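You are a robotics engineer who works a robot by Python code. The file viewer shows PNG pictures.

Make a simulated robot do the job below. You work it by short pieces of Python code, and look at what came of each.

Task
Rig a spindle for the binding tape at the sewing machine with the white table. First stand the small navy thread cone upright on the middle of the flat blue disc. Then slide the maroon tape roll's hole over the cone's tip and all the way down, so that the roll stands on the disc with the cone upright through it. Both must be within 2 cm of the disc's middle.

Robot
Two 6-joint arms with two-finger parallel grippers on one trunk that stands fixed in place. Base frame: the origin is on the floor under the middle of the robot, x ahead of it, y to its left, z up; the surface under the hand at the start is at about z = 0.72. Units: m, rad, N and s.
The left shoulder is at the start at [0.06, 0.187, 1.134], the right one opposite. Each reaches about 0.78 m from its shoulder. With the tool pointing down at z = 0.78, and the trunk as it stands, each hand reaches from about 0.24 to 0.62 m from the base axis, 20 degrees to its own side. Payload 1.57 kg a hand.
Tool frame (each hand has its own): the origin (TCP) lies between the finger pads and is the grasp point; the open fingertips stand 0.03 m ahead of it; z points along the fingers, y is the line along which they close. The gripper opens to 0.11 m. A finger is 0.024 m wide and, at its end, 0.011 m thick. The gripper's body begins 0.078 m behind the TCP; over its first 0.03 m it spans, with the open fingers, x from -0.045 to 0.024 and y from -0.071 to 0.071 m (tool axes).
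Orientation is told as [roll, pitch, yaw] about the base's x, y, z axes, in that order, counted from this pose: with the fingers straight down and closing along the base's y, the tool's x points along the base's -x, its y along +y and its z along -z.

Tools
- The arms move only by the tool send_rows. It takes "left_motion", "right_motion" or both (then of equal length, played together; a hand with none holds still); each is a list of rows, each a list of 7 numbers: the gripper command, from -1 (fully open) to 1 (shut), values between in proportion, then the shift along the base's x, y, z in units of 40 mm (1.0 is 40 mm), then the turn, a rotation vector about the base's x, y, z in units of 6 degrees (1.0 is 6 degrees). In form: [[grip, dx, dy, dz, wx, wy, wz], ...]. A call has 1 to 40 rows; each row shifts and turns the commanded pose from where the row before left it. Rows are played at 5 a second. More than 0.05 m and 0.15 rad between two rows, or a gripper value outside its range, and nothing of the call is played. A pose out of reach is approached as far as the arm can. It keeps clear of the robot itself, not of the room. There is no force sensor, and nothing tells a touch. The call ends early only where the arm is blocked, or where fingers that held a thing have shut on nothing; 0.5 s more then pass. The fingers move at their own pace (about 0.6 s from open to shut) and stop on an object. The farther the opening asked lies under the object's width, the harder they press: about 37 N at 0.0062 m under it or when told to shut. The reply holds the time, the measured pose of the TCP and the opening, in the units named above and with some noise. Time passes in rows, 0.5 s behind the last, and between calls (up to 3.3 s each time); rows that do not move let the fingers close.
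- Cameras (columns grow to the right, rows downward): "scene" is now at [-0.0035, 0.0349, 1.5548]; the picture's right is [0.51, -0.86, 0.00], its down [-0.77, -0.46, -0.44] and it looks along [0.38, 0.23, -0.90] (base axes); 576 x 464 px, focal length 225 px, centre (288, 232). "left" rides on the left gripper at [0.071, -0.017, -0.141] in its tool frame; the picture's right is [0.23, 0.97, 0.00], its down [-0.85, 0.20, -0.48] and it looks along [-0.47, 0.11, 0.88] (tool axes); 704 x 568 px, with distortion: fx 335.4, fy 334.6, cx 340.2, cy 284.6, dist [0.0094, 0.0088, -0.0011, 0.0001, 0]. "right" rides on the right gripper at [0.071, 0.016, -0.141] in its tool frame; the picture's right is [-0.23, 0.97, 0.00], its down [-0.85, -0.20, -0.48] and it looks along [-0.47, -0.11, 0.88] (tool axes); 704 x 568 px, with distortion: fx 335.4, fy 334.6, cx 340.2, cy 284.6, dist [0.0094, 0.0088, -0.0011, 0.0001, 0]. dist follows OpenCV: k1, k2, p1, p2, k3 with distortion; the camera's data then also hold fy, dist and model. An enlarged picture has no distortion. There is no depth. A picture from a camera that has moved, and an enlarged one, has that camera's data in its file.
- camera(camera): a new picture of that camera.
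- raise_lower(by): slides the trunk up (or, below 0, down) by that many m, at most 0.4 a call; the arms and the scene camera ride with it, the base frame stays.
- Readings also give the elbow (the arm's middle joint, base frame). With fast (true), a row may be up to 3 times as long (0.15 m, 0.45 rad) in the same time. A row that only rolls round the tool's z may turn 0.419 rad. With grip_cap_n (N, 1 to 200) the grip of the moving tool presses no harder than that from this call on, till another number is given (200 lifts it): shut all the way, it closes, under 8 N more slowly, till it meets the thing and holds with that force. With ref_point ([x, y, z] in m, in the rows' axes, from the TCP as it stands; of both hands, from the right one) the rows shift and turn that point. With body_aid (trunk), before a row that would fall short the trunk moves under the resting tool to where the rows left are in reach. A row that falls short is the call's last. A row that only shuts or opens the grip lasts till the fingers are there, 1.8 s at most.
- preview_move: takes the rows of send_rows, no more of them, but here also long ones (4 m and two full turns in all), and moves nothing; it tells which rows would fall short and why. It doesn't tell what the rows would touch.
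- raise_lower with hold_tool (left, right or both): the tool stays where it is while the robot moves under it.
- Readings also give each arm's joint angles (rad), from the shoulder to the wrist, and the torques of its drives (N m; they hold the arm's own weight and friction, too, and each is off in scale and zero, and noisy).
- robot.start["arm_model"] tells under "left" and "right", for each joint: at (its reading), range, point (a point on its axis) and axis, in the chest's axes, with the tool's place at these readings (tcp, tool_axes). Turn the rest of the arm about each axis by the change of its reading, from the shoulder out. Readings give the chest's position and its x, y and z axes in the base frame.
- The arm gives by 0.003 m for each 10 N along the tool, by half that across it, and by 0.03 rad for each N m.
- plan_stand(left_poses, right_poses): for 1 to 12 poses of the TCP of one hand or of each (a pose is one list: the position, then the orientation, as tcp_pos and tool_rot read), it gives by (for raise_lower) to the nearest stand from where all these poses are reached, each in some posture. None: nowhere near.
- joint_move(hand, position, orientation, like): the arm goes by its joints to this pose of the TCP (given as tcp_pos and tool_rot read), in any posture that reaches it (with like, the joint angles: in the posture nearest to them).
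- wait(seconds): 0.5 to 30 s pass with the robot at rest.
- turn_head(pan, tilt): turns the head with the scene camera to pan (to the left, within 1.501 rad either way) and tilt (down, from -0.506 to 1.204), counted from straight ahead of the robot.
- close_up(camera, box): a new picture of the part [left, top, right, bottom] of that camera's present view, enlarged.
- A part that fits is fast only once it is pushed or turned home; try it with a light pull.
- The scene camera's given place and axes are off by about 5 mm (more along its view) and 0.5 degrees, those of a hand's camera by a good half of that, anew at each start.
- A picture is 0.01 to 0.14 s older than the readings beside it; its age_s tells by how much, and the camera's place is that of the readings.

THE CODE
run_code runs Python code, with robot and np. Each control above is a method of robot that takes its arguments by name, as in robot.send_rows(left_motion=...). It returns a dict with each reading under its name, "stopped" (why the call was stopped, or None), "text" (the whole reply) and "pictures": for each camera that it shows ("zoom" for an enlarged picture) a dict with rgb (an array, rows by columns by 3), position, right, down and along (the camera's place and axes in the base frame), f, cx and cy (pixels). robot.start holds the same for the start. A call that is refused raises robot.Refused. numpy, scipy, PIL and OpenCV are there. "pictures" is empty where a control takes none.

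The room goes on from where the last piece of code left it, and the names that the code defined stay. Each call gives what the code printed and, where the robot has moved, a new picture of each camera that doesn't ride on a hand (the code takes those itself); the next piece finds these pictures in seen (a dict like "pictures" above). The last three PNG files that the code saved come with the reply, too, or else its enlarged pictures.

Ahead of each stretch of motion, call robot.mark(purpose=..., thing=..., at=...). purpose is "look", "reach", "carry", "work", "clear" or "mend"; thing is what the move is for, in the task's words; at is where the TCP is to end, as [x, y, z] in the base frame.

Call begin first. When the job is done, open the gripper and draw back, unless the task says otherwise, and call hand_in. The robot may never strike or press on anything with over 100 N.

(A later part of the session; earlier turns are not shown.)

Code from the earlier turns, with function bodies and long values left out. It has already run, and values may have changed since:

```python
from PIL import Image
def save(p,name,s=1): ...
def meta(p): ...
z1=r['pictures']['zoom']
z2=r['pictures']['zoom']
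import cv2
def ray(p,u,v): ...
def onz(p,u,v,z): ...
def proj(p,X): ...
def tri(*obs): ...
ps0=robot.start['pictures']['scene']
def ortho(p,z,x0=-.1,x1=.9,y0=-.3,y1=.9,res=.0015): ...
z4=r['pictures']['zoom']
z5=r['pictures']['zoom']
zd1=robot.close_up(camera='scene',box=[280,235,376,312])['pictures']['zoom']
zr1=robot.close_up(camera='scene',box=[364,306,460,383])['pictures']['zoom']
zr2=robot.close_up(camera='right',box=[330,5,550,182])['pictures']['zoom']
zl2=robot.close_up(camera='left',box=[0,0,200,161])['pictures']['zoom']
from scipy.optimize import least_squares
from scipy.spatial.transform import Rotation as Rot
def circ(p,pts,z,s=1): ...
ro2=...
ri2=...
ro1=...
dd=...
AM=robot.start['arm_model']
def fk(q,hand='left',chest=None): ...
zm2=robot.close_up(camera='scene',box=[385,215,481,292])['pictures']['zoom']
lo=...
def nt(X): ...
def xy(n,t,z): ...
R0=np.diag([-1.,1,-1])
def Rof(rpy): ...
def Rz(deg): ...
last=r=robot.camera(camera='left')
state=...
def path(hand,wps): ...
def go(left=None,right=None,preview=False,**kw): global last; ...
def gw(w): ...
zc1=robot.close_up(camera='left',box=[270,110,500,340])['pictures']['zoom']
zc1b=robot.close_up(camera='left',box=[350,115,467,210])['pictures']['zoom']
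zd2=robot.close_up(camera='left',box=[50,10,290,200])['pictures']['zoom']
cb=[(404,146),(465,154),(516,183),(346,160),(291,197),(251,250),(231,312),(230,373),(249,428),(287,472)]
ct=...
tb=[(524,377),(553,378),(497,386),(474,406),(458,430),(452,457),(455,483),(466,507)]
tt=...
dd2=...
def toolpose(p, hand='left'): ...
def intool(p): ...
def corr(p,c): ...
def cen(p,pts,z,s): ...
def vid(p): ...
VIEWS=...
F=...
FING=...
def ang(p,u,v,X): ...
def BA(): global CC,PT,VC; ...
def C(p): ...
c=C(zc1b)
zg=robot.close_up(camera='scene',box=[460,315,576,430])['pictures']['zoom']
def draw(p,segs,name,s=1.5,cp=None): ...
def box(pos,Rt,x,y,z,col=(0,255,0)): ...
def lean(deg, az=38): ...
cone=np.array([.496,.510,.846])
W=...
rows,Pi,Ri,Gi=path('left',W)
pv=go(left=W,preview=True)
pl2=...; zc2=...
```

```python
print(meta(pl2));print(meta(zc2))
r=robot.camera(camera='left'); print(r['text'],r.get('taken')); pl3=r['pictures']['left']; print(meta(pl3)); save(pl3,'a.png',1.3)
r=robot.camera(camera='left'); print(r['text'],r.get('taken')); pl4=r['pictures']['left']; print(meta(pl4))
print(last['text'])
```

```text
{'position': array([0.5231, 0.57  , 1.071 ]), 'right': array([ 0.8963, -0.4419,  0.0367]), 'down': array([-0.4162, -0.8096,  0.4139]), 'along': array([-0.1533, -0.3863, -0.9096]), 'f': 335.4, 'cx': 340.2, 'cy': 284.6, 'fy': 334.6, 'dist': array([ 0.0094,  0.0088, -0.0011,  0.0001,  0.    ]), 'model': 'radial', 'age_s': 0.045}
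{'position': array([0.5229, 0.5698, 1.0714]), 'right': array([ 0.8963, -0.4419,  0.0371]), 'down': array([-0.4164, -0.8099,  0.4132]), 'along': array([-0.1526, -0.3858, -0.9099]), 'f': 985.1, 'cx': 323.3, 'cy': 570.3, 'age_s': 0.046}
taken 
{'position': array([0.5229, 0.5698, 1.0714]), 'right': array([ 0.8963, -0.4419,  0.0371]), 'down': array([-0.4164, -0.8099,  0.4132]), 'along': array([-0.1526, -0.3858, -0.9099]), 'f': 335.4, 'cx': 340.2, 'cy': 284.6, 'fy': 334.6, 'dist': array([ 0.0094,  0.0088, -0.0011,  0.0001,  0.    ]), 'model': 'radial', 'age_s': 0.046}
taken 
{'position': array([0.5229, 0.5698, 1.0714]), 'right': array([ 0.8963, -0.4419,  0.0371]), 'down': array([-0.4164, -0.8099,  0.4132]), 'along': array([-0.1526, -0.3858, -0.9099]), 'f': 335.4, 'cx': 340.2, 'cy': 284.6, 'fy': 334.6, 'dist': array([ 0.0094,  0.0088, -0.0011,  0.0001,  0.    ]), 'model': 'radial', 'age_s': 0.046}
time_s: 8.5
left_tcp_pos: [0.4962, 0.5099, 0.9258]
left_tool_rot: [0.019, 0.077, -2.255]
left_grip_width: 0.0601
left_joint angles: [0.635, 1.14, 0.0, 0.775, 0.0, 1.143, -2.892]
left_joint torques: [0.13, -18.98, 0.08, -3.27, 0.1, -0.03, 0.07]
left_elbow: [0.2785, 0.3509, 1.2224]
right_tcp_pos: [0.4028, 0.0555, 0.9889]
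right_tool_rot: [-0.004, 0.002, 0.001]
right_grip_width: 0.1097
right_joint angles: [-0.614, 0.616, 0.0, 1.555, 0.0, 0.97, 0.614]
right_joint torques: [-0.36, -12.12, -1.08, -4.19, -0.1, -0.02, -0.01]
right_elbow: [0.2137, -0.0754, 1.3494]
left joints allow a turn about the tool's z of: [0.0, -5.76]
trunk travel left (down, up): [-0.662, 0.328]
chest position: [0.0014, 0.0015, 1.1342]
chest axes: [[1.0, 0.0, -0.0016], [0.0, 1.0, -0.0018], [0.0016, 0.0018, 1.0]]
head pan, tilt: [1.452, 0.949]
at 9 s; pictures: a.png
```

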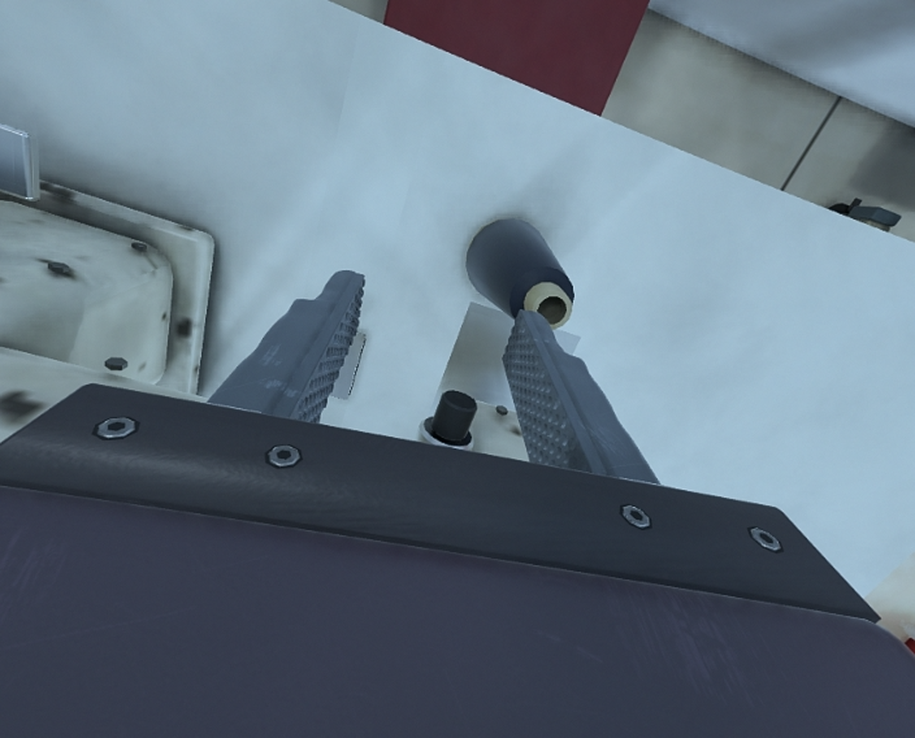

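```python
zc3=robot.close_up(camera='left',box=[335,158,465,263])['pictures']['zoom']; save(zc3,'a.png',1.25)
VIEWS['L2']=[pl3,pl4,zc2,zc3]; VIEWS['L2a']=[pl2]
F['tip'].append((pl2,463.5/1.3,305/1.3))
F['plateC'].append((zc2,955/1.5,744/1.5))
F['plateD']=[(zc2,581/1.5,624/1.5),(zc1b,326/1.25,604/1.25)]
FING+=[(zc2,221/1.5,534/1.5,1,-1,.0601),(zc2,748/1.5,652/1.5,1,1,.0601)]
BA()
cb2=[(724,342),(772,354),(811,385),(673,347),(627,370),(591,407),(570,453),(566,503),(577,551),(604,590)]
ct2=[(841,506),(881,515),(803,510),(766,525),(736,552),(718,586),(712,624),(717,659),(928,575),(932,607)]
tb2=[(854,560),(822,559),(794,570),(773,594),(762,622),(764,650)]
tt2=[(887,592),(910,607),(923,632),(925,659),(913,686),(892,708),(866,719),(836,598),(810,616)]
c=C(zc2)
for z in (.716,.725,.735): print('base',z,circ(c,cb2,z,1.5),circ(C(zc1b),cb,z,1.25))
for z in (.82,.83,.84): print('sh',z,circ(c,ct2,z,1.5),circ(c,tb2,z,1.5),circ(C(zc1b),ct,z,1.25))
for z in (.84,.85,.86): print('tip',z,circ(c,tt2,z,1.5),onz(c,857/1.5,654/1.5,z),circ(C(zc1b),tt,z,1.25))
```

```text
cost 34.04543440415021 237 g [ 0.0116  0.0009  0.0295  0.0233 -0.0875  0.0461  0.0253]
L [ 0.0021  0.0018  0.0102 -0.0045  0.0016  0.0013]
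R [-0.0016 -0.0006  0.0008  0.0001 -0.0035  0.002 ]
S [-0.0011  0.0024  0.0037 -0.0006  0.0042  0.0002]
L0 [-0.      0.0004 -0.0001 -0.0006 -0.0004 -0.0005]
L0b [ 0.0001 -0.      0.      0.0001  0.0002  0.0001]
L1 [ 0.0003  0.0005  0.0001 -0.0005  0.0007  0.0006]
R0 [-0.0003 -0.      0.0002 -0.     -0.0012  0.0001]
R0b [ 0.0002  0.     -0.0001  0.      0.0006  0.0002]
S0 [ 0.0001 -0.0001  0.0001  0.0003  0.0007 -0.0003]
S1 [-0.0001  0.0001 -0.     -0.0004 -0.0005  0.0003]
L2 [ 0.      0.0002  0.0001 -0.0004 -0.      0.0001]
L2a [-0.0172 -0.0002  0.      0.0003 -0.0013 -0.0002]
tip [0.4968 0.5098 0.8559] [0.7117 0.0092 0.8559]
pin [0.3911 0.459  1.0082] [0.6011 0.0481 1.0082]
knobA [0.4857 0.4734 0.8828] [ 0.6782 -0.0087  0.8828]
lever [0.5049 0.4376 0.9314] [ 0.6665 -0.0476  0.9314]
post [0.3227 0.4758 0.98  ] [0.5647 0.1082 0.98  ]
rodend [0.4272 0.3833 0.9687] [ 0.5731 -0.031   0.9687]
spot [0.3925 0.4739 0.9512] [0.6126 0.0576 0.9512]
plateC [0.5836 0.3866 0.7146] [ 0.6861 -0.1393  0.7146]
plateA [0.3942 0.3414 0.7124] [ 0.5202 -0.0373  0.7124]
plateB [0.4641 0.2689 0.7131] [ 0.5183 -0.138   0.7131]
bob1 [0.5872 0.0454 0.7707] [ 0.4474 -0.3831  0.7707]
bob2 [0.6107 0.0217 0.7718] [ 0.4472 -0.4164  0.7718]
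spring [0.2824 0.5916 0.9989] [0.618  0.2186 0.9989]
disc [0.1217 0.4443 0.7206] [0.4003 0.2281 0.7206]
rolltop [0.3511 0.1497 0.8163] [ 0.3541 -0.1424  0.8163]
rollbot [0.3513 0.1495 0.7158] [ 0.3541 -0.1427  0.7158]
plateD [0.5119 0.4588 0.7169] [ 0.6864 -0.0375  0.7169]
base 0.716 [0.5511 0.4751 0.0654 0.0001] [0.4995 0.5088 0.0644 0.0001]
base 0.725 [0.5503 0.4774 0.0637 0.0001] [0.4975 0.5094 0.0632 0.0001]
base 0.735 [0.5495 0.4799 0.0618 0.0001] [0.4952 0.51   0.0619 0.0001]
sh 0.82 [0.5521 0.4727 0.0377 0.0001] [0.5527 0.4707 0.0232 0.0001] [0.5008 0.5086 0.0363 0.0001]
sh 0.83 [0.5509 0.4764 0.0361 0.0001] [0.5515 0.4745 0.0222 0.0001] [0.4979 0.5094 0.0354 0.0001]
sh 0.84 [0.5497 0.4801 0.0346 0.0001] [0.5502 0.4783 0.0213 0.0001] [0.495  0.5102 0.0345 0.0001]
tip 0.84 [0.5527 0.4714 0.0213 0.0001] [0.5526 0.4719 0.84  ] [0.5012 0.5085 0.0211 0.0001]
tip 0.85 [0.5513 0.4755 0.0204 0.0001] [0.5512 0.476  0.85  ] [0.4981 0.5094 0.0205 0.0001]
tip 0.86 [0.5499 0.4796 0.0194 0.0001] [0.5499 0.4801 0.86  ] [0.495  0.5102 0.02   0.0001]
at 9 s; pictures: a.png
```

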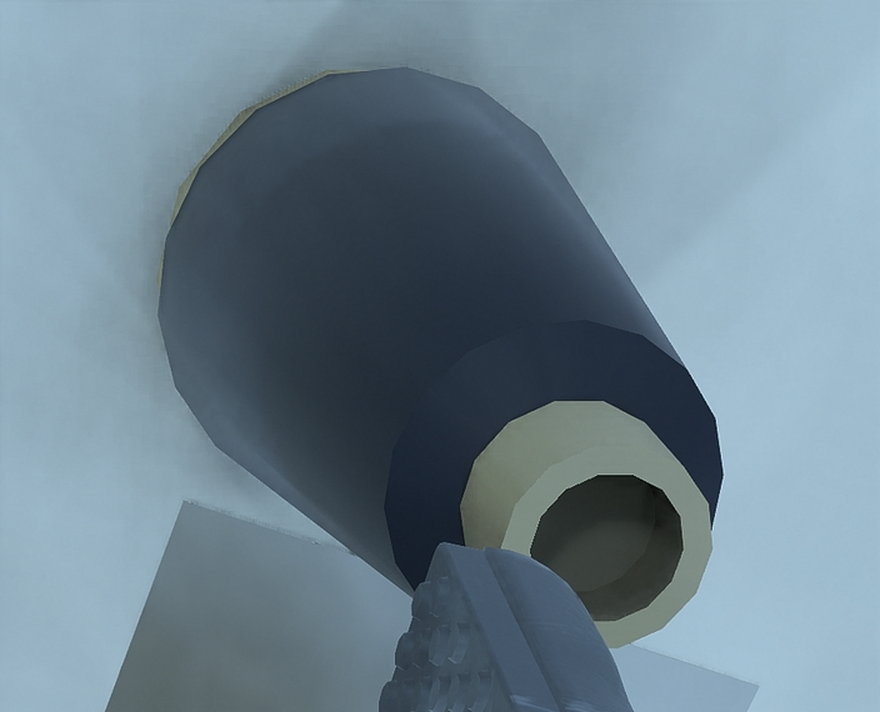

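```python
F['tip'].pop(); VIEWS.pop('L2a')
F['lifter']=[(zc1,628/1.5,772/1.5),(zm2,682/1.5,388/1.5),(z4,597/1.6,207/1.6)]
X,e=tri(*[(C(p),u,v) for p,u,v in F.pop('lifter')]); print('lifter',nt(X),e)
BA()
c=C(zc2); print(circ(c,cb2,.725,1.5),circ(c,ct2,.833,1.5),circ(c,tb2,.838,1.5),circ(c,tt2,.855,1.5))
cone=np.r_[circ(c,tt2,.855,1.5)[:2],.8475]
Rg=lean(9.5,46)*Rz(-134); Rt=Rg.as_matrix()@R0; tg=cone-Rt@[-.003,0,.022]; print(tg,nt(tg))
for pt in [(-.045,0,-.078),(-.045,0,-.108),(-.024,.056,-.078),(-.024,-.056,-.078),(-.012,-.04,-.02),(-.012,0,.03)]: print(pt,nt(tg+Rt@pt))
def wd(W): 
    rows,Pi,Ri,Gi=path('left',W); print([round(float(np.linalg.norm(p-(r.as_matrix()@R0)[:,2]*.243-[.0607,.1875,1.1348])),3) for p,r in zip(Pi,Ri)])
W=[(5,tg+[-.001,0,.043],lean(10,46)*Rz(-133.5),gw(.056)),(9,tg,Rg,gw(.05))]
wd(W); go(left=W,preview=True);
pl5=robot.camera(camera='left')['pictures']['left']; save(pl5,'a.png',1.3)
```

```text
lifter [ 0.6599 -0.1371  0.8986] [0.008375577542169534, 0.004091640871475371, 0.00429040328840399]
cost 12.13404436783611 228 g [ 0.0116  0.0009  0.0295  0.0232 -0.0875  0.0462  0.0254]
L [ 0.002   0.0018  0.0101 -0.0045  0.0023  0.001 ]
R [-0.0012 -0.0006  0.0008  0.0002 -0.0032  0.0018]
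S [-0.0011  0.0019  0.0034 -0.0009  0.0035 -0.0005]
L0 [ 0.0003  0.0004 -0.0001 -0.0007  0.0004 -0.0006]
L0b [ 0.0001 -0.0001  0.      0.0001  0.0002  0.0002]
L1 [ 0.0001  0.0002  0.0001 -0.0001  0.0003  0.0002]
R0 [-0.0003 -0.0001  0.0002  0.     -0.0012  0.    ]
R0b [ 0.0002  0.     -0.0001  0.      0.0006  0.0002]
S0 [ 0.0001 -0.0001  0.0001  0.0003  0.0007 -0.0003]
S1 [-0.0001  0.0001 -0.     -0.0004 -0.0005  0.0003]
L2 [-0.0002  0.0001  0.0001 -0.0002 -0.0006  0.    ]
tip [0.4949 0.5104 0.8585] [0.7109 0.011  0.8585]
pin [0.3906 0.4595 1.0088] [0.6011 0.0487 1.0088]
knobA [0.4848 0.474  0.884 ] [ 0.678  -0.0076  0.884 ]
lever [0.5042 0.4381 0.9319] [ 0.6663 -0.0467  0.9319]
post [0.3224 0.4762 0.9806] [0.5647 0.1087 0.9806]
rodend [0.4266 0.3839 0.9692] [ 0.5732 -0.0302  0.9692]
spot [0.392  0.4744 0.9519] [0.6126 0.0583 0.9519]
plateC [0.5833 0.387  0.7147] [ 0.6861 -0.1388  0.7147]
plateA [0.3942 0.3423 0.7118] [ 0.5208 -0.0367  0.7118]
plateB [0.4641 0.2696 0.7126] [ 0.5188 -0.1375  0.7126]
bob1 [0.5851 0.0462 0.7735] [ 0.4464 -0.3811  0.7735]
bob2 [0.609  0.0226 0.7739] [ 0.4466 -0.4146  0.7739]
spring [0.282  0.5923 0.9987] [0.6182 0.2194 0.9987]
disc [0.1213 0.4445 0.7209] [0.4001 0.2285 0.7209]
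rolltop [0.351  0.1501 0.8166] [ 0.3544 -0.1421  0.8166]
rollbot [0.3512 0.1499 0.7162] [ 0.3544 -0.1424  0.7162]
plateD [0.5116 0.4589 0.716 ] [ 0.6862 -0.0373  0.716 ]
[0.5501 0.4777 0.0637 0.0001] [0.5503 0.4778 0.0357 0.0001] [0.5503 0.4778 0.0215 0.0001] [0.5504 0.4778 0.0199 0.0001]
[0.55   0.4773 0.8697] [ 0.7264 -0.0514  0.8697]
(-0.045, 0, -0.078) [ 0.6691 -0.0524  0.9392]
(-0.045, 0, -0.108) [ 0.6642 -0.0524  0.9688]
(-0.024, 0.056, -0.078) [ 0.6908 -0.108   0.9427]
(-0.024, -0.056, -0.078) [0.6889 0.004  0.9427]
(-0.012, -0.04, -0.02) [ 0.7106 -0.0116  0.8874]
(-0.012, 0, 0.03) [ 0.7195 -0.0515  0.8381]
[0.525, 0.525, 0.525, 0.526, 0.527, 0.527, 0.528, 0.528, 0.529, 0.531]
left_motion max step 0.018640629134115724 0.03787009268397709
every row is in reach
at 9 s; pictures: scene, a.png
```

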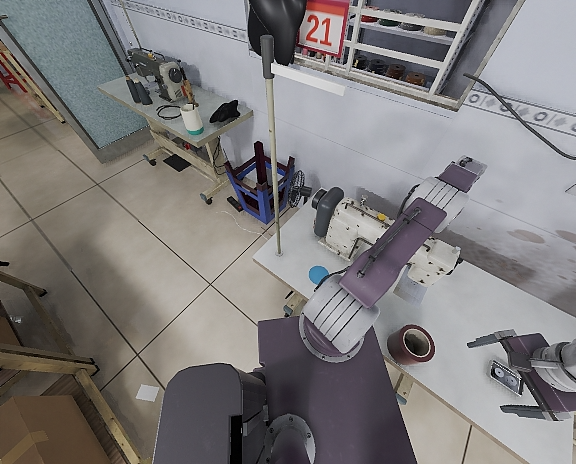

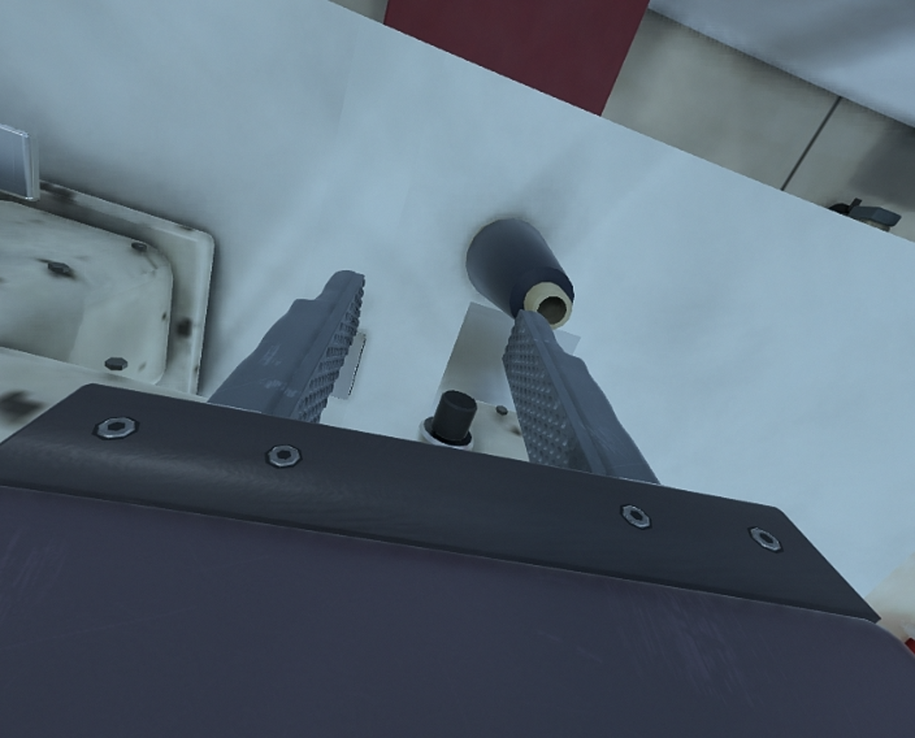

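```python
robot.mark(purpose='reach',thing='small navy thread cone',at=list(map(float,tg)))
off=np.array([.0007,.0008,0])
W=[(5,tg+off+[-.001,0,.043],lean(10,46)*Rz(-133.5),gw(.056)),(10,tg+off,Rg,gw(.05))]
go(left=W)
pl6=robot.camera(camera='left')['pictures']['left']; save(pl6,'a.png',1.3)
zc6=robot.close_up(camera='left',box=[250,140,450,301])['pictures']['zoom']
def CL(p): return corr(p,CC['L'])
def ring(c,D,z,col=(0,255,0)): a=np.linspace(0,2*np.pi,49); return (np.c_[c[0]+D/2*np.cos(a),c[1]+D/2*np.sin(a),np.full(49,z)],col)
tp,Rt=toolpose(zc6); 
draw(zc6,[ring(cone,.0637,.725),ring(cone,.0357,.833),ring(cone,.02,.855)],'b.png',1.4,CL(zc6))
```

```text
stopped None t 11.2 chest [-0.0023, -0.0013, 1.1345]
left cmd [0.5507 0.4781 0.8697] [ 0.      0.1658 -2.3387] 
  is [0.5503, 0.4757, 0.8883] [0.027, 0.179, -2.339] 0.051 
  q [0.522, 1.267, 0.0, 0.684, -0.028, 1.012, -2.848] 
  tau [-1.3, 2.76, 0.03, 2.72, 0.09, 0.92, -0.09]
at 11 s; pictures: scene, a.png, b.png
```

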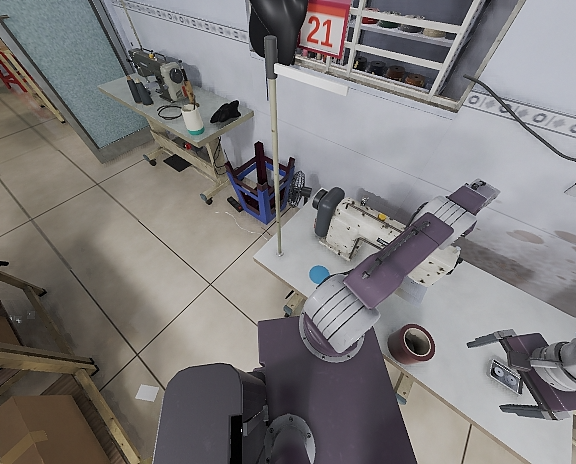

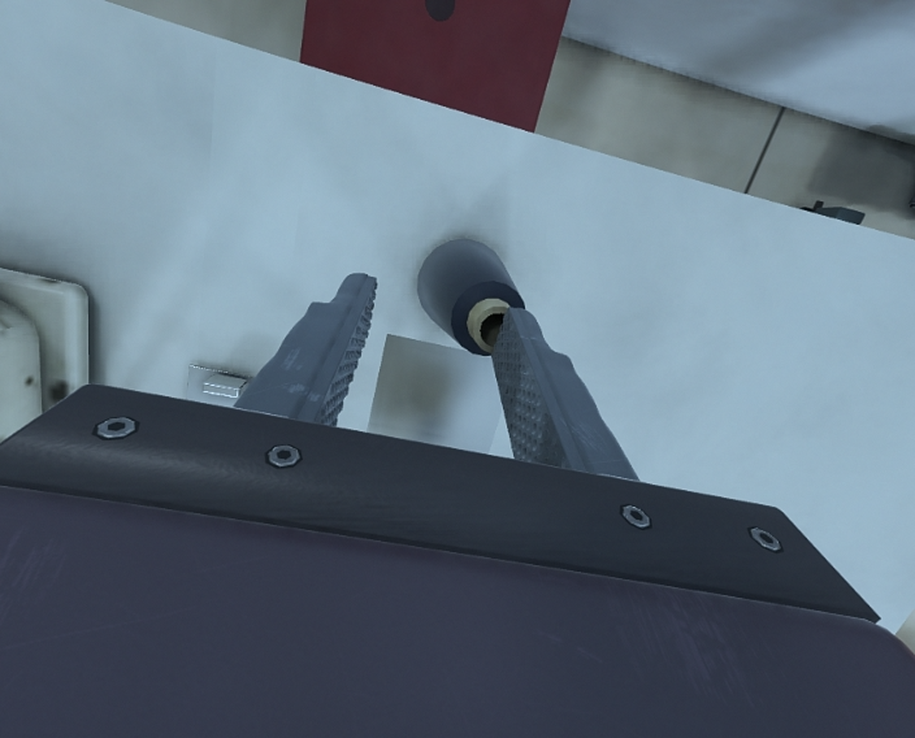

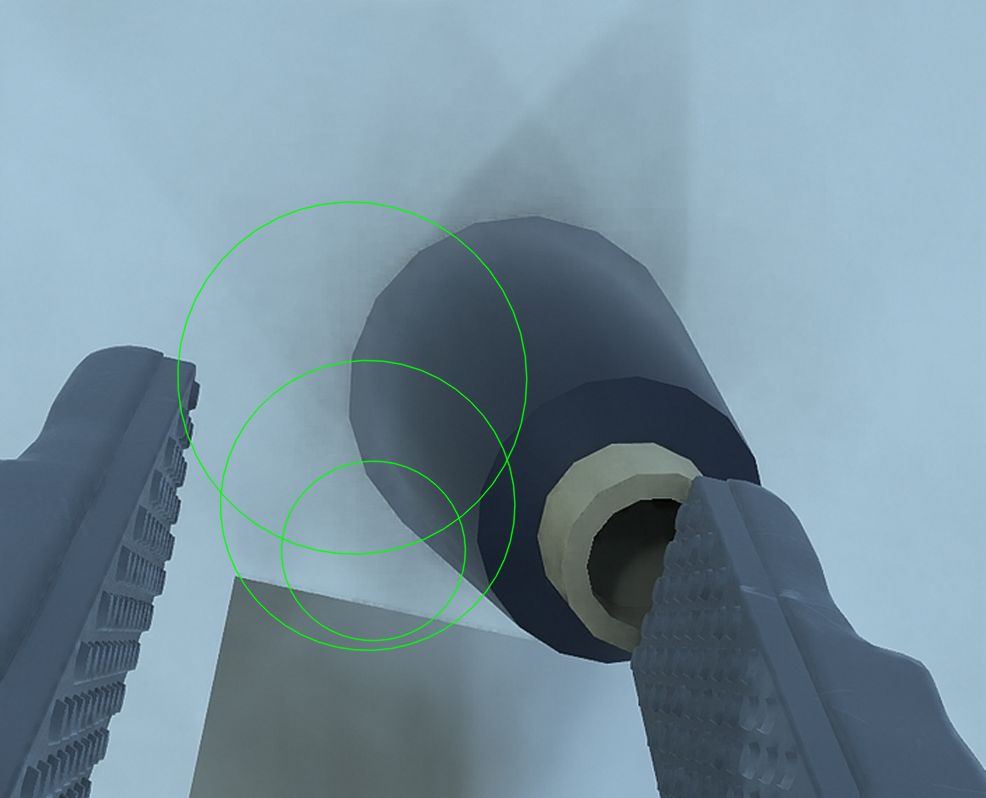

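```python
c=CL(zc6)
cb6=[(537,216),(597,232),(646,267),(473,224),(418,252),(376,299),(352,356),(350,416),(367,474),(404,524)]
ct6=[(637,376),(687,388),(727,414),(585,382),(537,406),(500,445),(480,493),(479,543),(517,626),(558,653),(607,663)]
tt6=[(668,473),(634,478),(603,493),(578,517),(564,548),(563,580),(574,611),(594,636),(624,652)]
cs=[circ(c,cb6,.725,1.4),circ(c,ct6,.833,1.4),circ(c,tt6,.856,1.4)]; print(cs)
cone=np.r_[cs[1][:2],.8475]; print(nt(cone),np.linalg.norm(cone[:2]-[.0607,.1875]))
Rg=lean(12.5,45)*Rz(-135); Rt=Rg.as_matrix()@R0; tg=cone-Rt@[-.003,0,.022]; print(tg,nt(tg))
for pt in [(-.045,0,-.078),(-.045,0,-.108),(-.024,.056,-.078),(-.024,-.056,-.078),(-.012,-.04,-.02),(-.012,0,.03)]: print(pt,nt(tg+Rt@pt))
p0=state['left'][0]
W=[(3,np.r_[p0[:2],.903],lean(10.5,46)*Rz(-134),gw(.05)),(7,tg+off+[-.002,-.002,.036],lean(13,45)*Rz(-135),gw(.06))]
wd(W+[(11,tg+off,Rg,gw(.06))]); go(left=W+[(11,tg+off,Rg,gw(.06))],preview=True)
robot.mark(purpose='mend',thing='small navy thread cone',at=list(map(float,W[-1][1])))
go(left=W)
pl7=robot.camera(camera='left')['pictures']['left']; save(pl7,'a.png',1.3)
zc7=robot.close_up(camera='left',box=[250,140,450,301])['pictures']['zoom']
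draw(zc7,[ring(cone,.0637,.725),ring(cone,.0357,.833),ring(cone,.02,.855)],'b.png',1.4,CL(zc7))
```

```text
[array([0.5756, 0.4593, 0.0641, 0.0001]), array([0.5759, 0.4596, 0.0361, 0.0001]), array([0.5758, 0.4602, 0.0205, 0.0001])]
[ 0.7322 -0.0822  0.8475] 0.5826634200175812
[0.5746 0.4583 0.8696] [ 0.7304 -0.0822  0.8696]
(-0.045, 0, -0.078) [ 0.6696 -0.0822  0.936 ]
(-0.045, 0, -0.108) [ 0.6631 -0.0822  0.9653]
(-0.024, 0.056, -0.078) [ 0.6901 -0.1382  0.9406]
(-0.024, -0.056, -0.078) [ 0.6901 -0.0262  0.9406]
(-0.012, -0.04, -0.02) [ 0.7144 -0.0422  0.8866]
(-0.012, 0, 0.03) [ 0.7252 -0.0822  0.8377]
[0.532, 0.53, 0.529, 0.527, 0.526, 0.526, 0.526, 0.527, 0.528, 0.529, 0.53, 0.533]
left_motion max step 0.015271069044307528 0.015720961062887277
every row is in reach
stopped None t 13.3 chest [0.0007, 0.0019, 1.1345]
left cmd [0.5733 0.4571 0.9056] [ 0.      0.2269 -2.3562] 
  is [0.5726, 0.4569, 0.9067] [0.006, 0.224, -2.352] 0.061 
  q [0.454, 1.203, 0.0, 0.74, -0.084, 0.986, -2.77] 
  tau [0.17, -18.88, 0.05, -3.66, 0.06, -0.1, 0.04]
at 13 s; pictures: scene, a.png, b.png
```

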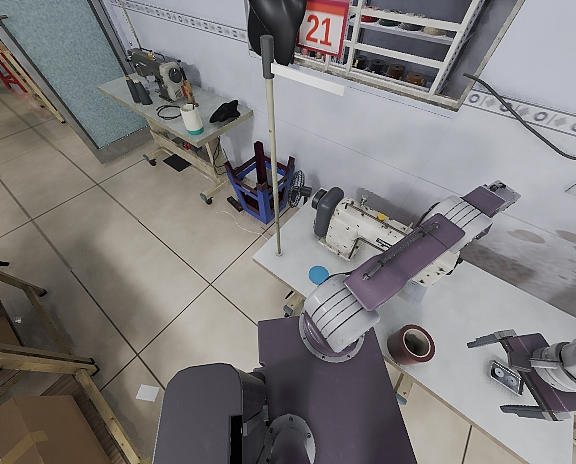

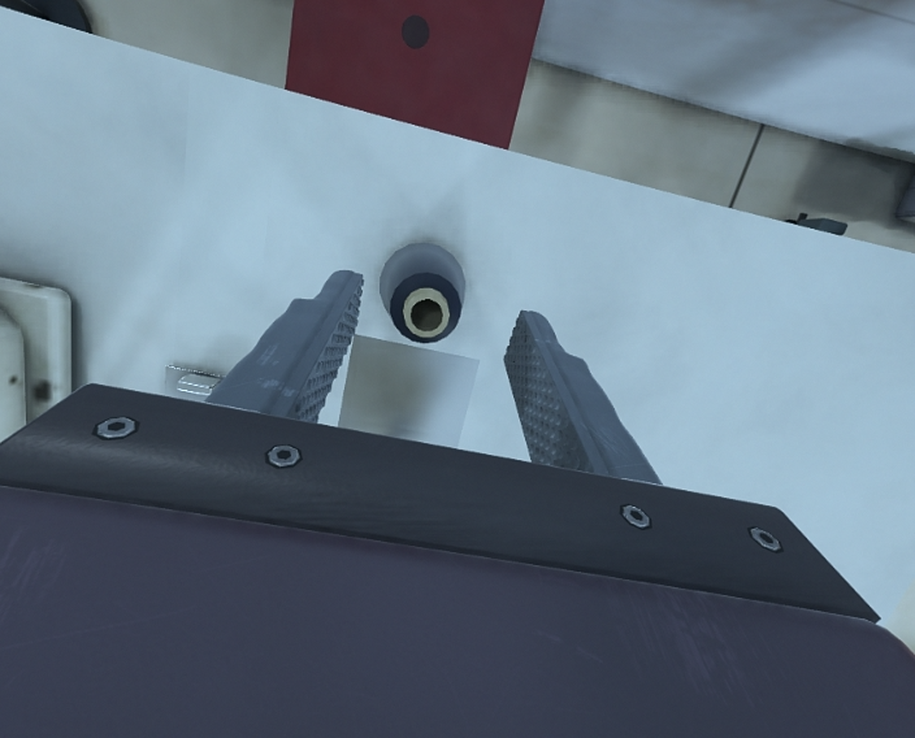

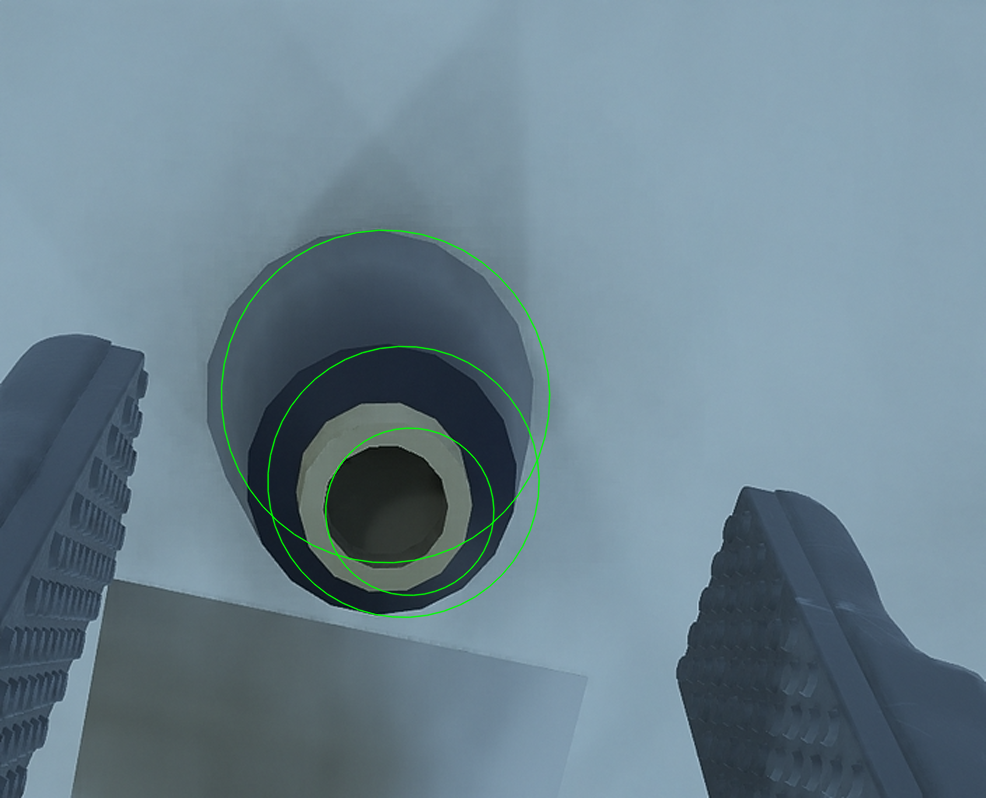

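```python
zc8=robot.close_up(camera='left',box=[250,140,450,301])['pictures']['zoom']
def tipc(p,z=.857):
    im=np.asarray(p['rgb']).astype(np.float32); im=cv2.GaussianBlur(im,(0,0),1.5)
    m=((im[...,1]>im[...,2]-1)&(im.sum(2)<260)).astype(np.uint8); m=cv2.morphologyEx(m,cv2.MORPH_OPEN,np.ones((9,9)))
    n,l,s,ce=cv2.connectedComponentsWithStats(m); i=1+np.argmax(s[1:,4]); return onz(CL(p),*ce[i],z),ce[i],s[i,4]
a,b=tipc(zc7),tipc(zc8); print(a,b)
assert np.linalg.norm(a[0]-b[0])<.0015 and np.linalg.norm(b[0][:2]-cone[:2])<.005
cone=np.r_[b[0][:2],.8485]
Rg=lean(12.5,45)*Rz(-135); Rt=Rg.as_matrix()@R0; tg=cone-Rt@[-.0025,0,.022]
robot.mark(purpose='reach',thing='small navy thread cone',at=list(map(float,tg)))
off=np.array([.0006,.0003,0])
r=go(left=[(4,tg+off,Rg,gw(.048))])
zc9=robot.close_up(camera='left',box=[250,170,450,331])['pictures']['zoom']
draw(zc9,[ring(cone,.0637,.725),ring(cone,.0357,.834),ring(cone,.02,.857)],'a.png',1.2,CL(zc9))
t9=tipc(zc9); print(t9)
if np.linalg.norm(np.array(r['left_tcp_pos'])-tg)<.004 and np.linalg.norm(t9[0][:2]-cone[:2])<.003:
    r=robot.send_rows(left_motion=[[1,0,0,0,0,0,0]],grip_cap_n=28); state['left'][2]=1.; last=r; print(r['text'])
    zc10=robot.close_up(camera='left',box=[250,170,450,331])['pictures']['zoom']
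    draw(zc10,[ring(cone,.0637,.725),ring(cone,.0357,.834),ring(cone,.02,.857)],'b.png',1.2,CL(zc10))
```

```text
(array([0.574 , 0.4621, 0.857 ]), array([274.9758, 361.6917]), np.int32(6189)) (array([0.574 , 0.4621, 0.857 ]), array([274.9291, 361.5676]), np.int32(5992))
stopped None t 14.5 chest [0.0011, 0.0019, 1.1345]
left cmd [0.573  0.4608 0.8705] [ 0.      0.2182 -2.3562] 
  is [0.5733, 0.4592, 0.8705] [0.003, 0.215, -2.353] 0.048 
  q [0.459, 1.295, 0.0, 0.686, -0.082, 0.953, -2.773] 
  tau [0.52, -19.87, 0.11, -3.29, -0.04, -0.17, 0.04]
(array([0.5746, 0.462 , 0.857 ]), array([290.4403, 317.5764]), np.int32(9026))
time_s: 15.7
left_tcp_pos: [0.5721, 0.4595, 0.8718]
left_tool_rot: [0.005, 0.215, -2.351]
left_grip_width: 0.0321
left_joint angles: [0.461, 1.297, 0.0, 0.681, -0.079, 0.956, -2.775]
left_joint torques: [0.36, -18.5, 0.04, -2.89, 0.14, 0.08, 0.01]
left_elbow: [0.3137, 0.3125, 1.1781]
right_tcp_pos: [0.4028, 0.0557, 0.9895]
right_tool_rot: [-0.002, 0.002, 0.0]
right_grip_width: 0.1097
right_joint angles: [-0.614, 0.616, 0.0, 1.555, 0.0, 0.97, 0.614]
right_joint torques: [-0.07, -11.79, -0.51, -4.69, -0.12, 0.07, 0.01]
right_elbow: [0.2164, -0.0753, 1.3495]
left joints allow a turn about the tool's z of: [0.175, -5.76]
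trunk travel left (down, up): [-0.662, 0.328]
chest position: [0.0007, 0.0017, 1.1345]
chest axes: [[1.0, 0.0, -0.0016], [0.0, 1.0, -0.0014], [0.0016, 0.0014, 1.0]]
head pan, tilt: [1.452, 0.949]
at 16 s; pictures: scene, a.png, b.png
```

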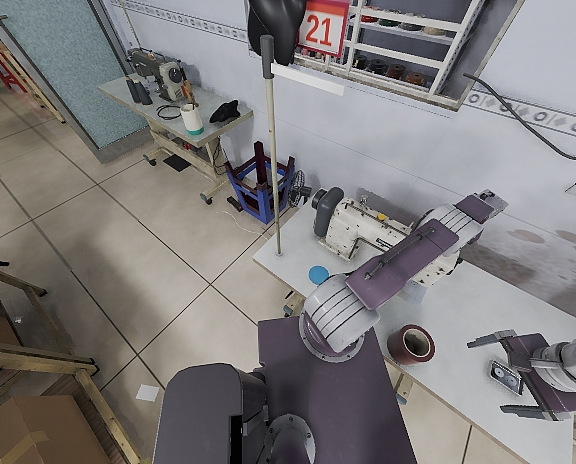

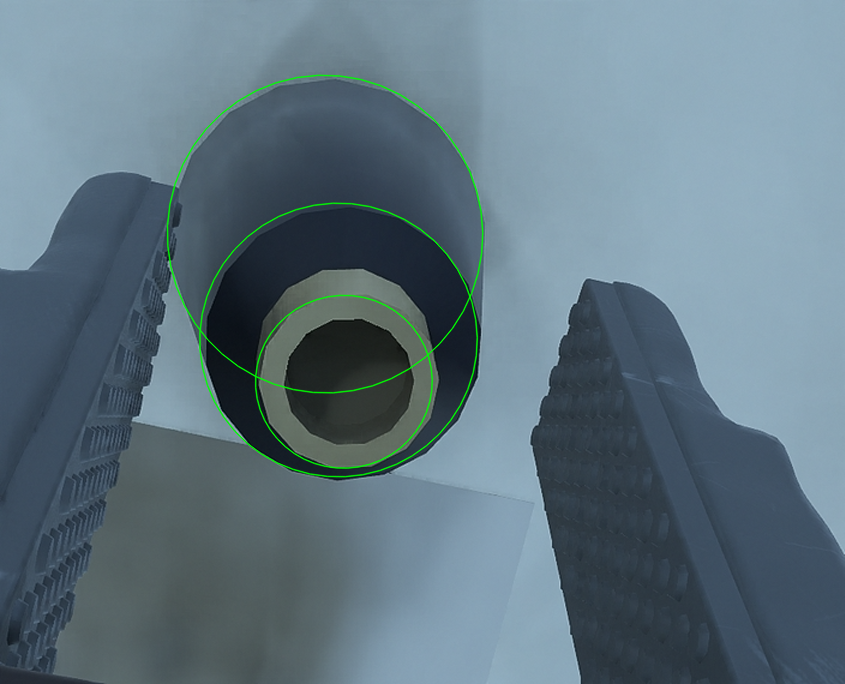

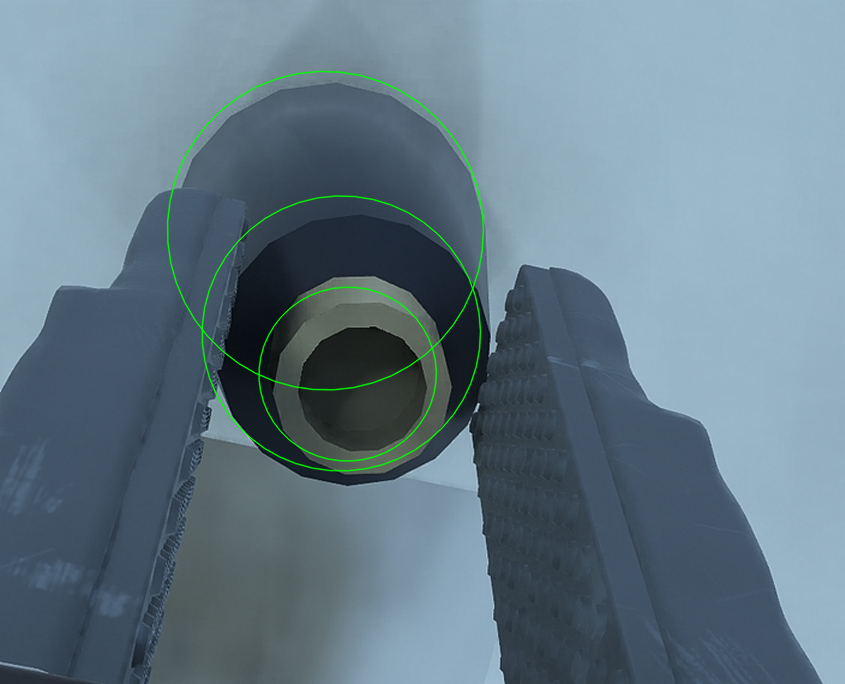

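```python
zc11=robot.close_up(camera='left',box=[250,170,450,331])['pictures']['zoom']; save(zc11,'a.png',1.2)
print(tipc(zc10),tipc(zc11))
robot.mark(purpose='carry',thing='small navy thread cone',at=[0.125,0.445,0.875])
p0=state['left'][0]
r=go(left=[(2,p0+[0,0,.007],Rg,1)])
zc12=robot.close_up(camera='left',box=[250,170,450,331])['pictures']['zoom']; save(zc12,'b.png',1.2); print(tipc(zc12))
```

```text
(array([0.5733, 0.4605, 0.857 ]), array([292.1699, 325.4138]), np.int32(12773)) (array([0.5734, 0.4604, 0.857 ]), array([292.8806, 325.6472]), np.int32(12972))
stopped None t 16.5 chest [0.0009, 0.0018, 1.1345]
left cmd [0.573  0.4608 0.8775] [ 0.      0.2182 -2.3562] 
  is [0.5727, 0.4583, 0.8764] [0.002, 0.213, -2.353] 0.0321 
  q [0.459, 1.29, 0.0, 0.675, -0.082, 0.972, -2.773] 
  tau [0.04, -19.52, -0.04, -3.86, 0.02, -0.09, 0.05]
(array([0.5739, 0.4589, 0.857 ]), array([296.5669, 325.2683]), np.int32(14441))
at 16 s; pictures: scene, a.png, b.png
```

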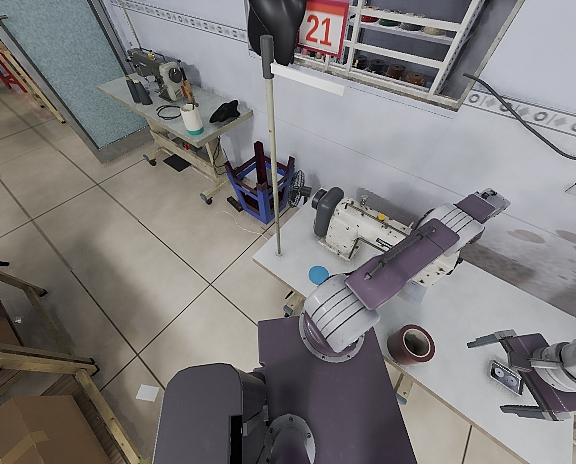

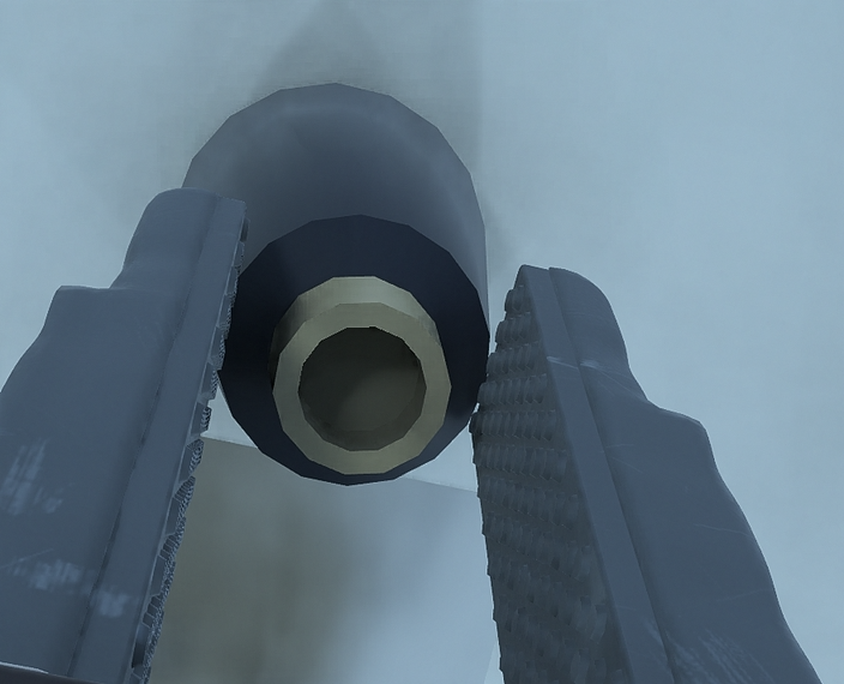

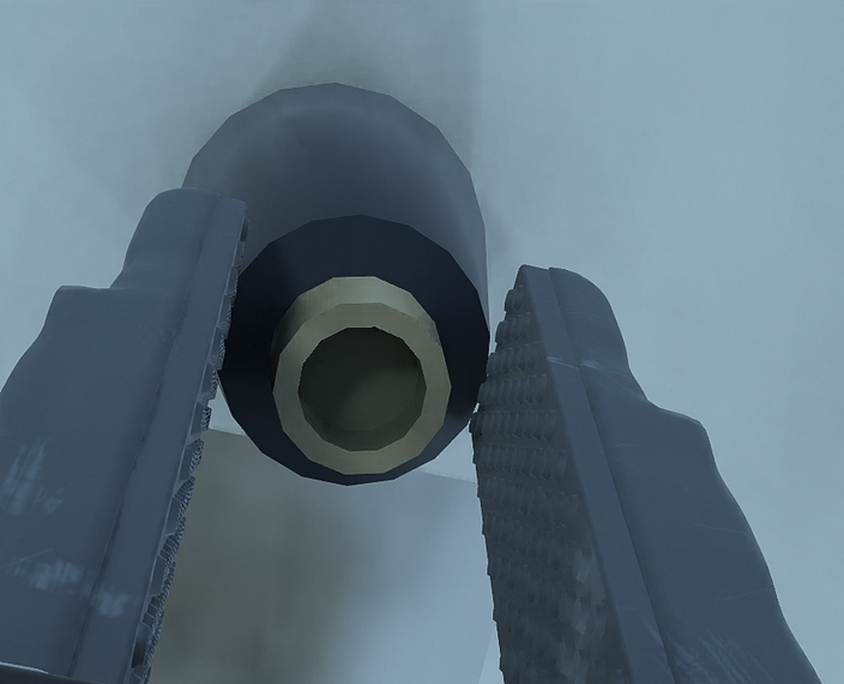

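```python
tpG=np.array([0.5721,0.4595,0.8718]); RtG=Rof([0.005,0.215,-2.351]).as_matrix()@R0
cbG=[(335,83),(390,93),(438,123),(470,171),(484,225),(280,88),(230,114),(194,158)]
ctG=[(360,215),(407,224),(447,248),(476,287),(489,332),(312,222),(268,245),(347,485),(399,478),(444,454),(298,474),(256,447)]
ttG=[(343,303),(383,305),(418,322),(442,352),(451,388),(445,424),(422,455),(384,473),(343,474),(306,458),(282,428),(273,388),(282,348),(307,318)]
c=CL(zc11); a,b,d=circ(c,cbG,.7265,1.2),circ(c,ctG,.836,1.2),circ(c,ttG,.858,1.2); print(a,b,d)
Bt=RtG.T@(np.r_[a[:2],.716]-tpG); ax=np.r_[d[:2]-a[:2],.1315]; At=RtG.T@ax/np.linalg.norm(ax); print(Bt,At)
# hand orientation that has the cone exactly upright
v=(Rg.as_matrix()@R0)@At; Rup=Rot.from_rotvec(np.cross(v,[0,0,1]))*Rg; print(np.degrees((Rup*Rg.inv()).as_rotvec()))
def cw(k,B,tilt,dy,g=1):
    R=lean(tilt,32)*Rz(dy)*Rup; return (k,np.asarray(B)-(R.as_matrix()@R0)@Bt,R,g)
def ik(p,R,q0):
    Rt=R.as_matrix()@R0
    def f(x):
        q=np.r_[x[:2],0,x[2:]]; a,b,_=fk(q); return np.r_[a-p,.3*Rot.from_matrix(b@Rt.T).as_rotvec()]
    s=least_squares(f,np.delete(q0,2)); return np.r_[s.x[:2],0,s.x[2:]]
def seg(a,b,n=15): return np.linspace(a,b,n)
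LAMP=seg([0.09,0.445,1.41],[-0.029,0.571,1.41]); POLE=seg([-0.029,0.571,.72],[-0.029,0.571,1.45],40)
def check(W):
    rows,Pi,Ri,Gi=path('left',W); q=np.array(last['left_joint angles'])
    for i,(p,R) in enumerate(zip(Pi,Ri)):
        q=ik(p,R,q); t,Rt,P=fk(q); A=np.r_[seg(P[1],P[3]),seg(P[3],P[4]),seg(P[4],P[5]),seg(P[5],t)]
        dl=np.linalg.norm(A[:,None]-LAMP,axis=2).min(); dp=np.linalg.norm(A[:,None]-POLE,axis=2).min()
        print(i,'tcp',nt(p).round(3),'B',nt(p+Rt@Bt).round(3),'q',np.delete(q,2).round(2),'wd %.3f lamp %.3f pole %.3f'%(np.linalg.norm(P[5]-P[1]),dl,dp))
disc=np.array([.1212,.445,.720])
W=[cw(4,xy(.731,-.076,.82),1,0),cw(8,xy(.73,-.06,.96),6,0),cw(11,xy(.70,-.04,1.025),7,8),cw(15,xy(.60,-.015,1.035),2,35),cw(19,xy(.49,.04,1.01),0,65),cw(24,xy(.415,.165,.87),0,100),cw(30,disc+[0,0,.035],0,120)]
check(W); go(left=W,preview=True);
```

```text
[0.5739 0.4606 0.0628 0.0002] [0.5744 0.4597 0.0351 0.0001] [0.5745 0.46   0.0201 0.0001]
[-0.0312 -0.0003  0.1527] [ 0.2129  0.0117 -0.977 ]
[-0.618  -0.3296  0.    ]
0 tcp [ 0.731 -0.079  0.878] B [ 0.734 -0.079  0.722] q [ 0.46  1.31  0.64 -0.08  0.99 -2.78] wd 0.531 lamp 0.333 pole 0.383
1 tcp [ 0.731 -0.079  0.898] B [ 0.733 -0.079  0.743] q [ 0.46  1.26  0.66 -0.08  1.01 -2.78] wd 0.530 lamp 0.326 pole 0.383
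2 tcp [ 0.73  -0.078  0.922] B [ 0.733 -0.078  0.766] q [ 0.47  1.2   0.69 -0.07  1.04 -2.79] wd 0.528 lamp 0.317 pole 0.383
3 tcp [ 0.728 -0.076  0.948] B [ 0.732 -0.077  0.792] q [ 0.47  1.14  0.72 -0.07  1.07 -2.8 ] wd 0.526 lamp 0.307 pole 0.383
4 tcp [ 0.726 -0.074  0.976] B [ 0.731 -0.076  0.82 ] q [ 0.47  1.08  0.72 -0.06  1.11 -2.81] wd 0.526 lamp 0.298 pole 0.382
5 tcp [ 0.724 -0.071  1.009] B [ 0.731 -0.074  0.853] q [ 0.48  1.02  0.74 -0.06  1.15 -2.81] wd 0.525 lamp 0.286 pole 0.382
6 tcp [ 0.721 -0.066  1.046] B [ 0.732 -0.07   0.891] q [ 0.48  0.93  0.76 -0.06  1.18 -2.82] wd 0.524 lamp 0.271 pole 0.381
7 tcp [ 0.717 -0.061  1.084] B [ 0.733 -0.065  0.929] q [ 0.49  0.86  0.76 -0.06  1.22 -2.83] wd 0.523 lamp 0.259 pole 0.381
8 tcp [ 0.712 -0.055  1.115] B [ 0.73 -0.06  0.96] q [ 0.5   0.81  0.74 -0.06  1.28 -2.84] wd 0.525 lamp 0.249 pole 0.380
9 tcp [ 0.704 -0.049  1.142] B [ 0.723 -0.054  0.987] q [ 0.5   0.77  0.72 -0.06  1.33 -2.83] wd 0.526 lamp 0.241 pole 0.379
10 tcp [ 0.693 -0.042  1.166] B [ 0.713 -0.048  1.012] q [ 0.51  0.71  0.73 -0.07  1.38 -2.78] wd 0.525 lamp 0.234 pole 0.379
11 tcp [ 0.679 -0.034  1.179] B [ 0.7   -0.04   1.025] q [ 0.5   0.63  0.81 -0.08  1.37 -2.71] wd 0.520 lamp 0.226 pole 0.379
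12 tcp [ 0.662 -0.029  1.184] B [ 0.681 -0.033  1.029] q [ 0.5   0.56  0.91 -0.11  1.36 -2.61] wd 0.512 lamp 0.221 pole 0.380
13 tcp [ 0.64  -0.025  1.188] B [ 0.656 -0.028  1.033] q [ 0.48  0.5   0.99 -0.13  1.38 -2.47] wd 0.504 lamp 0.220 pole 0.382
14 tcp [ 0.616 -0.02   1.19 ] B [ 0.627 -0.023  1.034] q [ 0.46  0.44  1.08 -0.15  1.41 -2.32] wd 0.496 lamp 0.220 pole 0.384
15 tcp [ 0.592 -0.014  1.191] B [ 0.6   -0.015  1.035] q [ 0.45  0.38  1.17 -0.17  1.42 -2.18] wd 0.484 lamp 0.221 pole 0.385
16 tcp [ 0.566 -0.004  1.189] B [ 0.572 -0.005  1.033] q [ 0.44  0.3   1.3  -0.19  1.42 -2.03] wd 0.469 lamp 0.221 pole 0.385
17 tcp [0.538 0.007 1.183] B [0.542 0.007 1.027] q [ 0.43  0.21  1.44 -0.2   1.4  -1.89] wd 0.449 lamp 0.222 pole 0.386
18 tcp [0.511 0.021 1.175] B [0.514 0.022 1.019] q [ 0.44  0.13  1.58 -0.21  1.38 -1.75] wd 0.427 lamp 0.222 pole 0.385
19 tcp [0.488 0.039 1.166] B [0.49 0.04 1.01] q [ 0.46  0.06  1.7  -0.22  1.35 -1.64] wd 0.405 lamp 0.219 pole 0.383
20 tcp [0.468 0.062 1.149] B [0.47  0.063 0.993] q [ 0.51  0.    1.84 -0.22  1.29 -1.54] wd 0.380 lamp 0.210 pole 0.372
21 tcp [0.45 0.09 1.12] B [0.452 0.091 0.965] q [ 0.6  -0.04  1.99 -0.23  1.19 -1.46] wd 0.349 lamp 0.197 pole 0.341
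22 tcp [0.434 0.118 1.087] B [0.436 0.12  0.931] q [ 0.69 -0.04  2.14 -0.25  1.06 -1.39] wd 0.318 lamp 0.183 pole 0.310
23 tcp [0.422 0.144 1.053] B [0.423 0.146 0.898] q [ 0.79 -0.01  2.25 -0.27  0.92 -1.33] wd 0.293 lamp 0.173 pole 0.283
24 tcp [0.414 0.163 1.026] B [0.415 0.165 0.87 ] q [ 0.87  0.04  2.32 -0.3   0.81 -1.27] wd 0.277 lamp 0.165 pole 0.263
25 tcp [0.409 0.177 1.003] B [0.41  0.179 0.848] q [ 0.93  0.1   2.36 -0.33  0.72 -1.21] wd 0.268 lamp 0.157 pole 0.249
26 tcp [0.404 0.19  0.982] B [0.405 0.193 0.826] q [ 0.99  0.17  2.39 -0.37  0.63 -1.15] wd 0.262 lamp 0.148 pole 0.235
27 tcp [0.4   0.203 0.962] B [0.401 0.205 0.806] q [ 1.04  0.24  2.4  -0.42  0.55 -1.08] wd 0.258 lamp 0.139 pole 0.222
28 tcp [0.398 0.213 0.943] B [0.398 0.216 0.787] q [ 1.09  0.31  2.4  -0.47  0.49 -1.  ] wd 0.258 lamp 0.132 pole 0.212
29 tcp [0.398 0.221 0.926] B [0.398 0.224 0.77 ] q [ 1.12  0.39  2.39 -0.53  0.44 -0.92] wd 0.260 lamp 0.127 pole 0.204
30 tcp [0.4   0.226 0.911] B [0.4   0.229 0.755] q [ 1.14  0.45  2.38 -0.58  0.4  -0.85] wd 0.264 lamp 0.122 pole 0.199
left_motion max step 0.04679934972414351 0.1369333261089811
every row is in reach
at 16 s; pictures: scene
```

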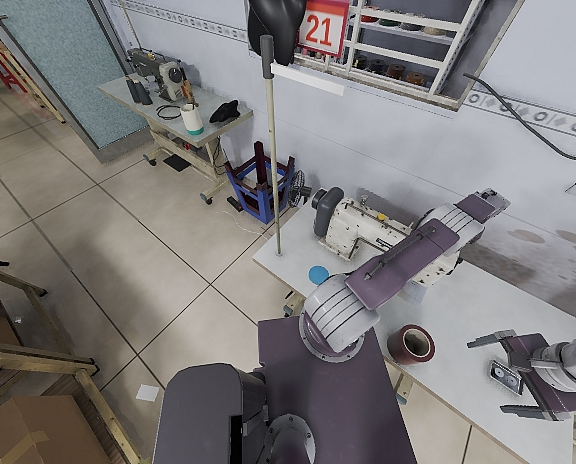

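```python
zla=robot.close_up(camera='scene',box=[250,25,370,121])['pictures']['zoom']; save(zla,'a.png',1.5)
Image.fromarray(ps0['rgb'].astype(np.uint8)).crop((0,20,260,160)).resize((1040,560),Image.LANCZOS).save('b.png')
t_,Rt_,P=fk(AM['right']['at'],'right'); u=P[5]-P[4]; u/=np.linalg.norm(u); axl=np.array(AM['right']['axis'][3]); up=np.cross(u,axl); up*=np.sign(up[2])
a=np.linspace(0,2*np.pi,40)
S=[([P[3],P[4],P[5]],(0,255,0))]+[([P[3]+s*axl+.05*(np.cos(x)*u+np.sin(x)*up) for x in a],(255,0,0)) for s in (-.04,.04)]+[([P[4]+s*axl+h*up for s,h in [(-.035,.04),(.035,.04),(.035,-.04),(-.035,-.04),(-.035,.04)]],(255,255,0))]
draw(ps0,S,'c.png',4,C(ps0)); Image.open('c.png').crop((1380,400,2304,1100)).save('c.png')
```

```text
at 16 s; pictures: a.png, b.png, c.png
```

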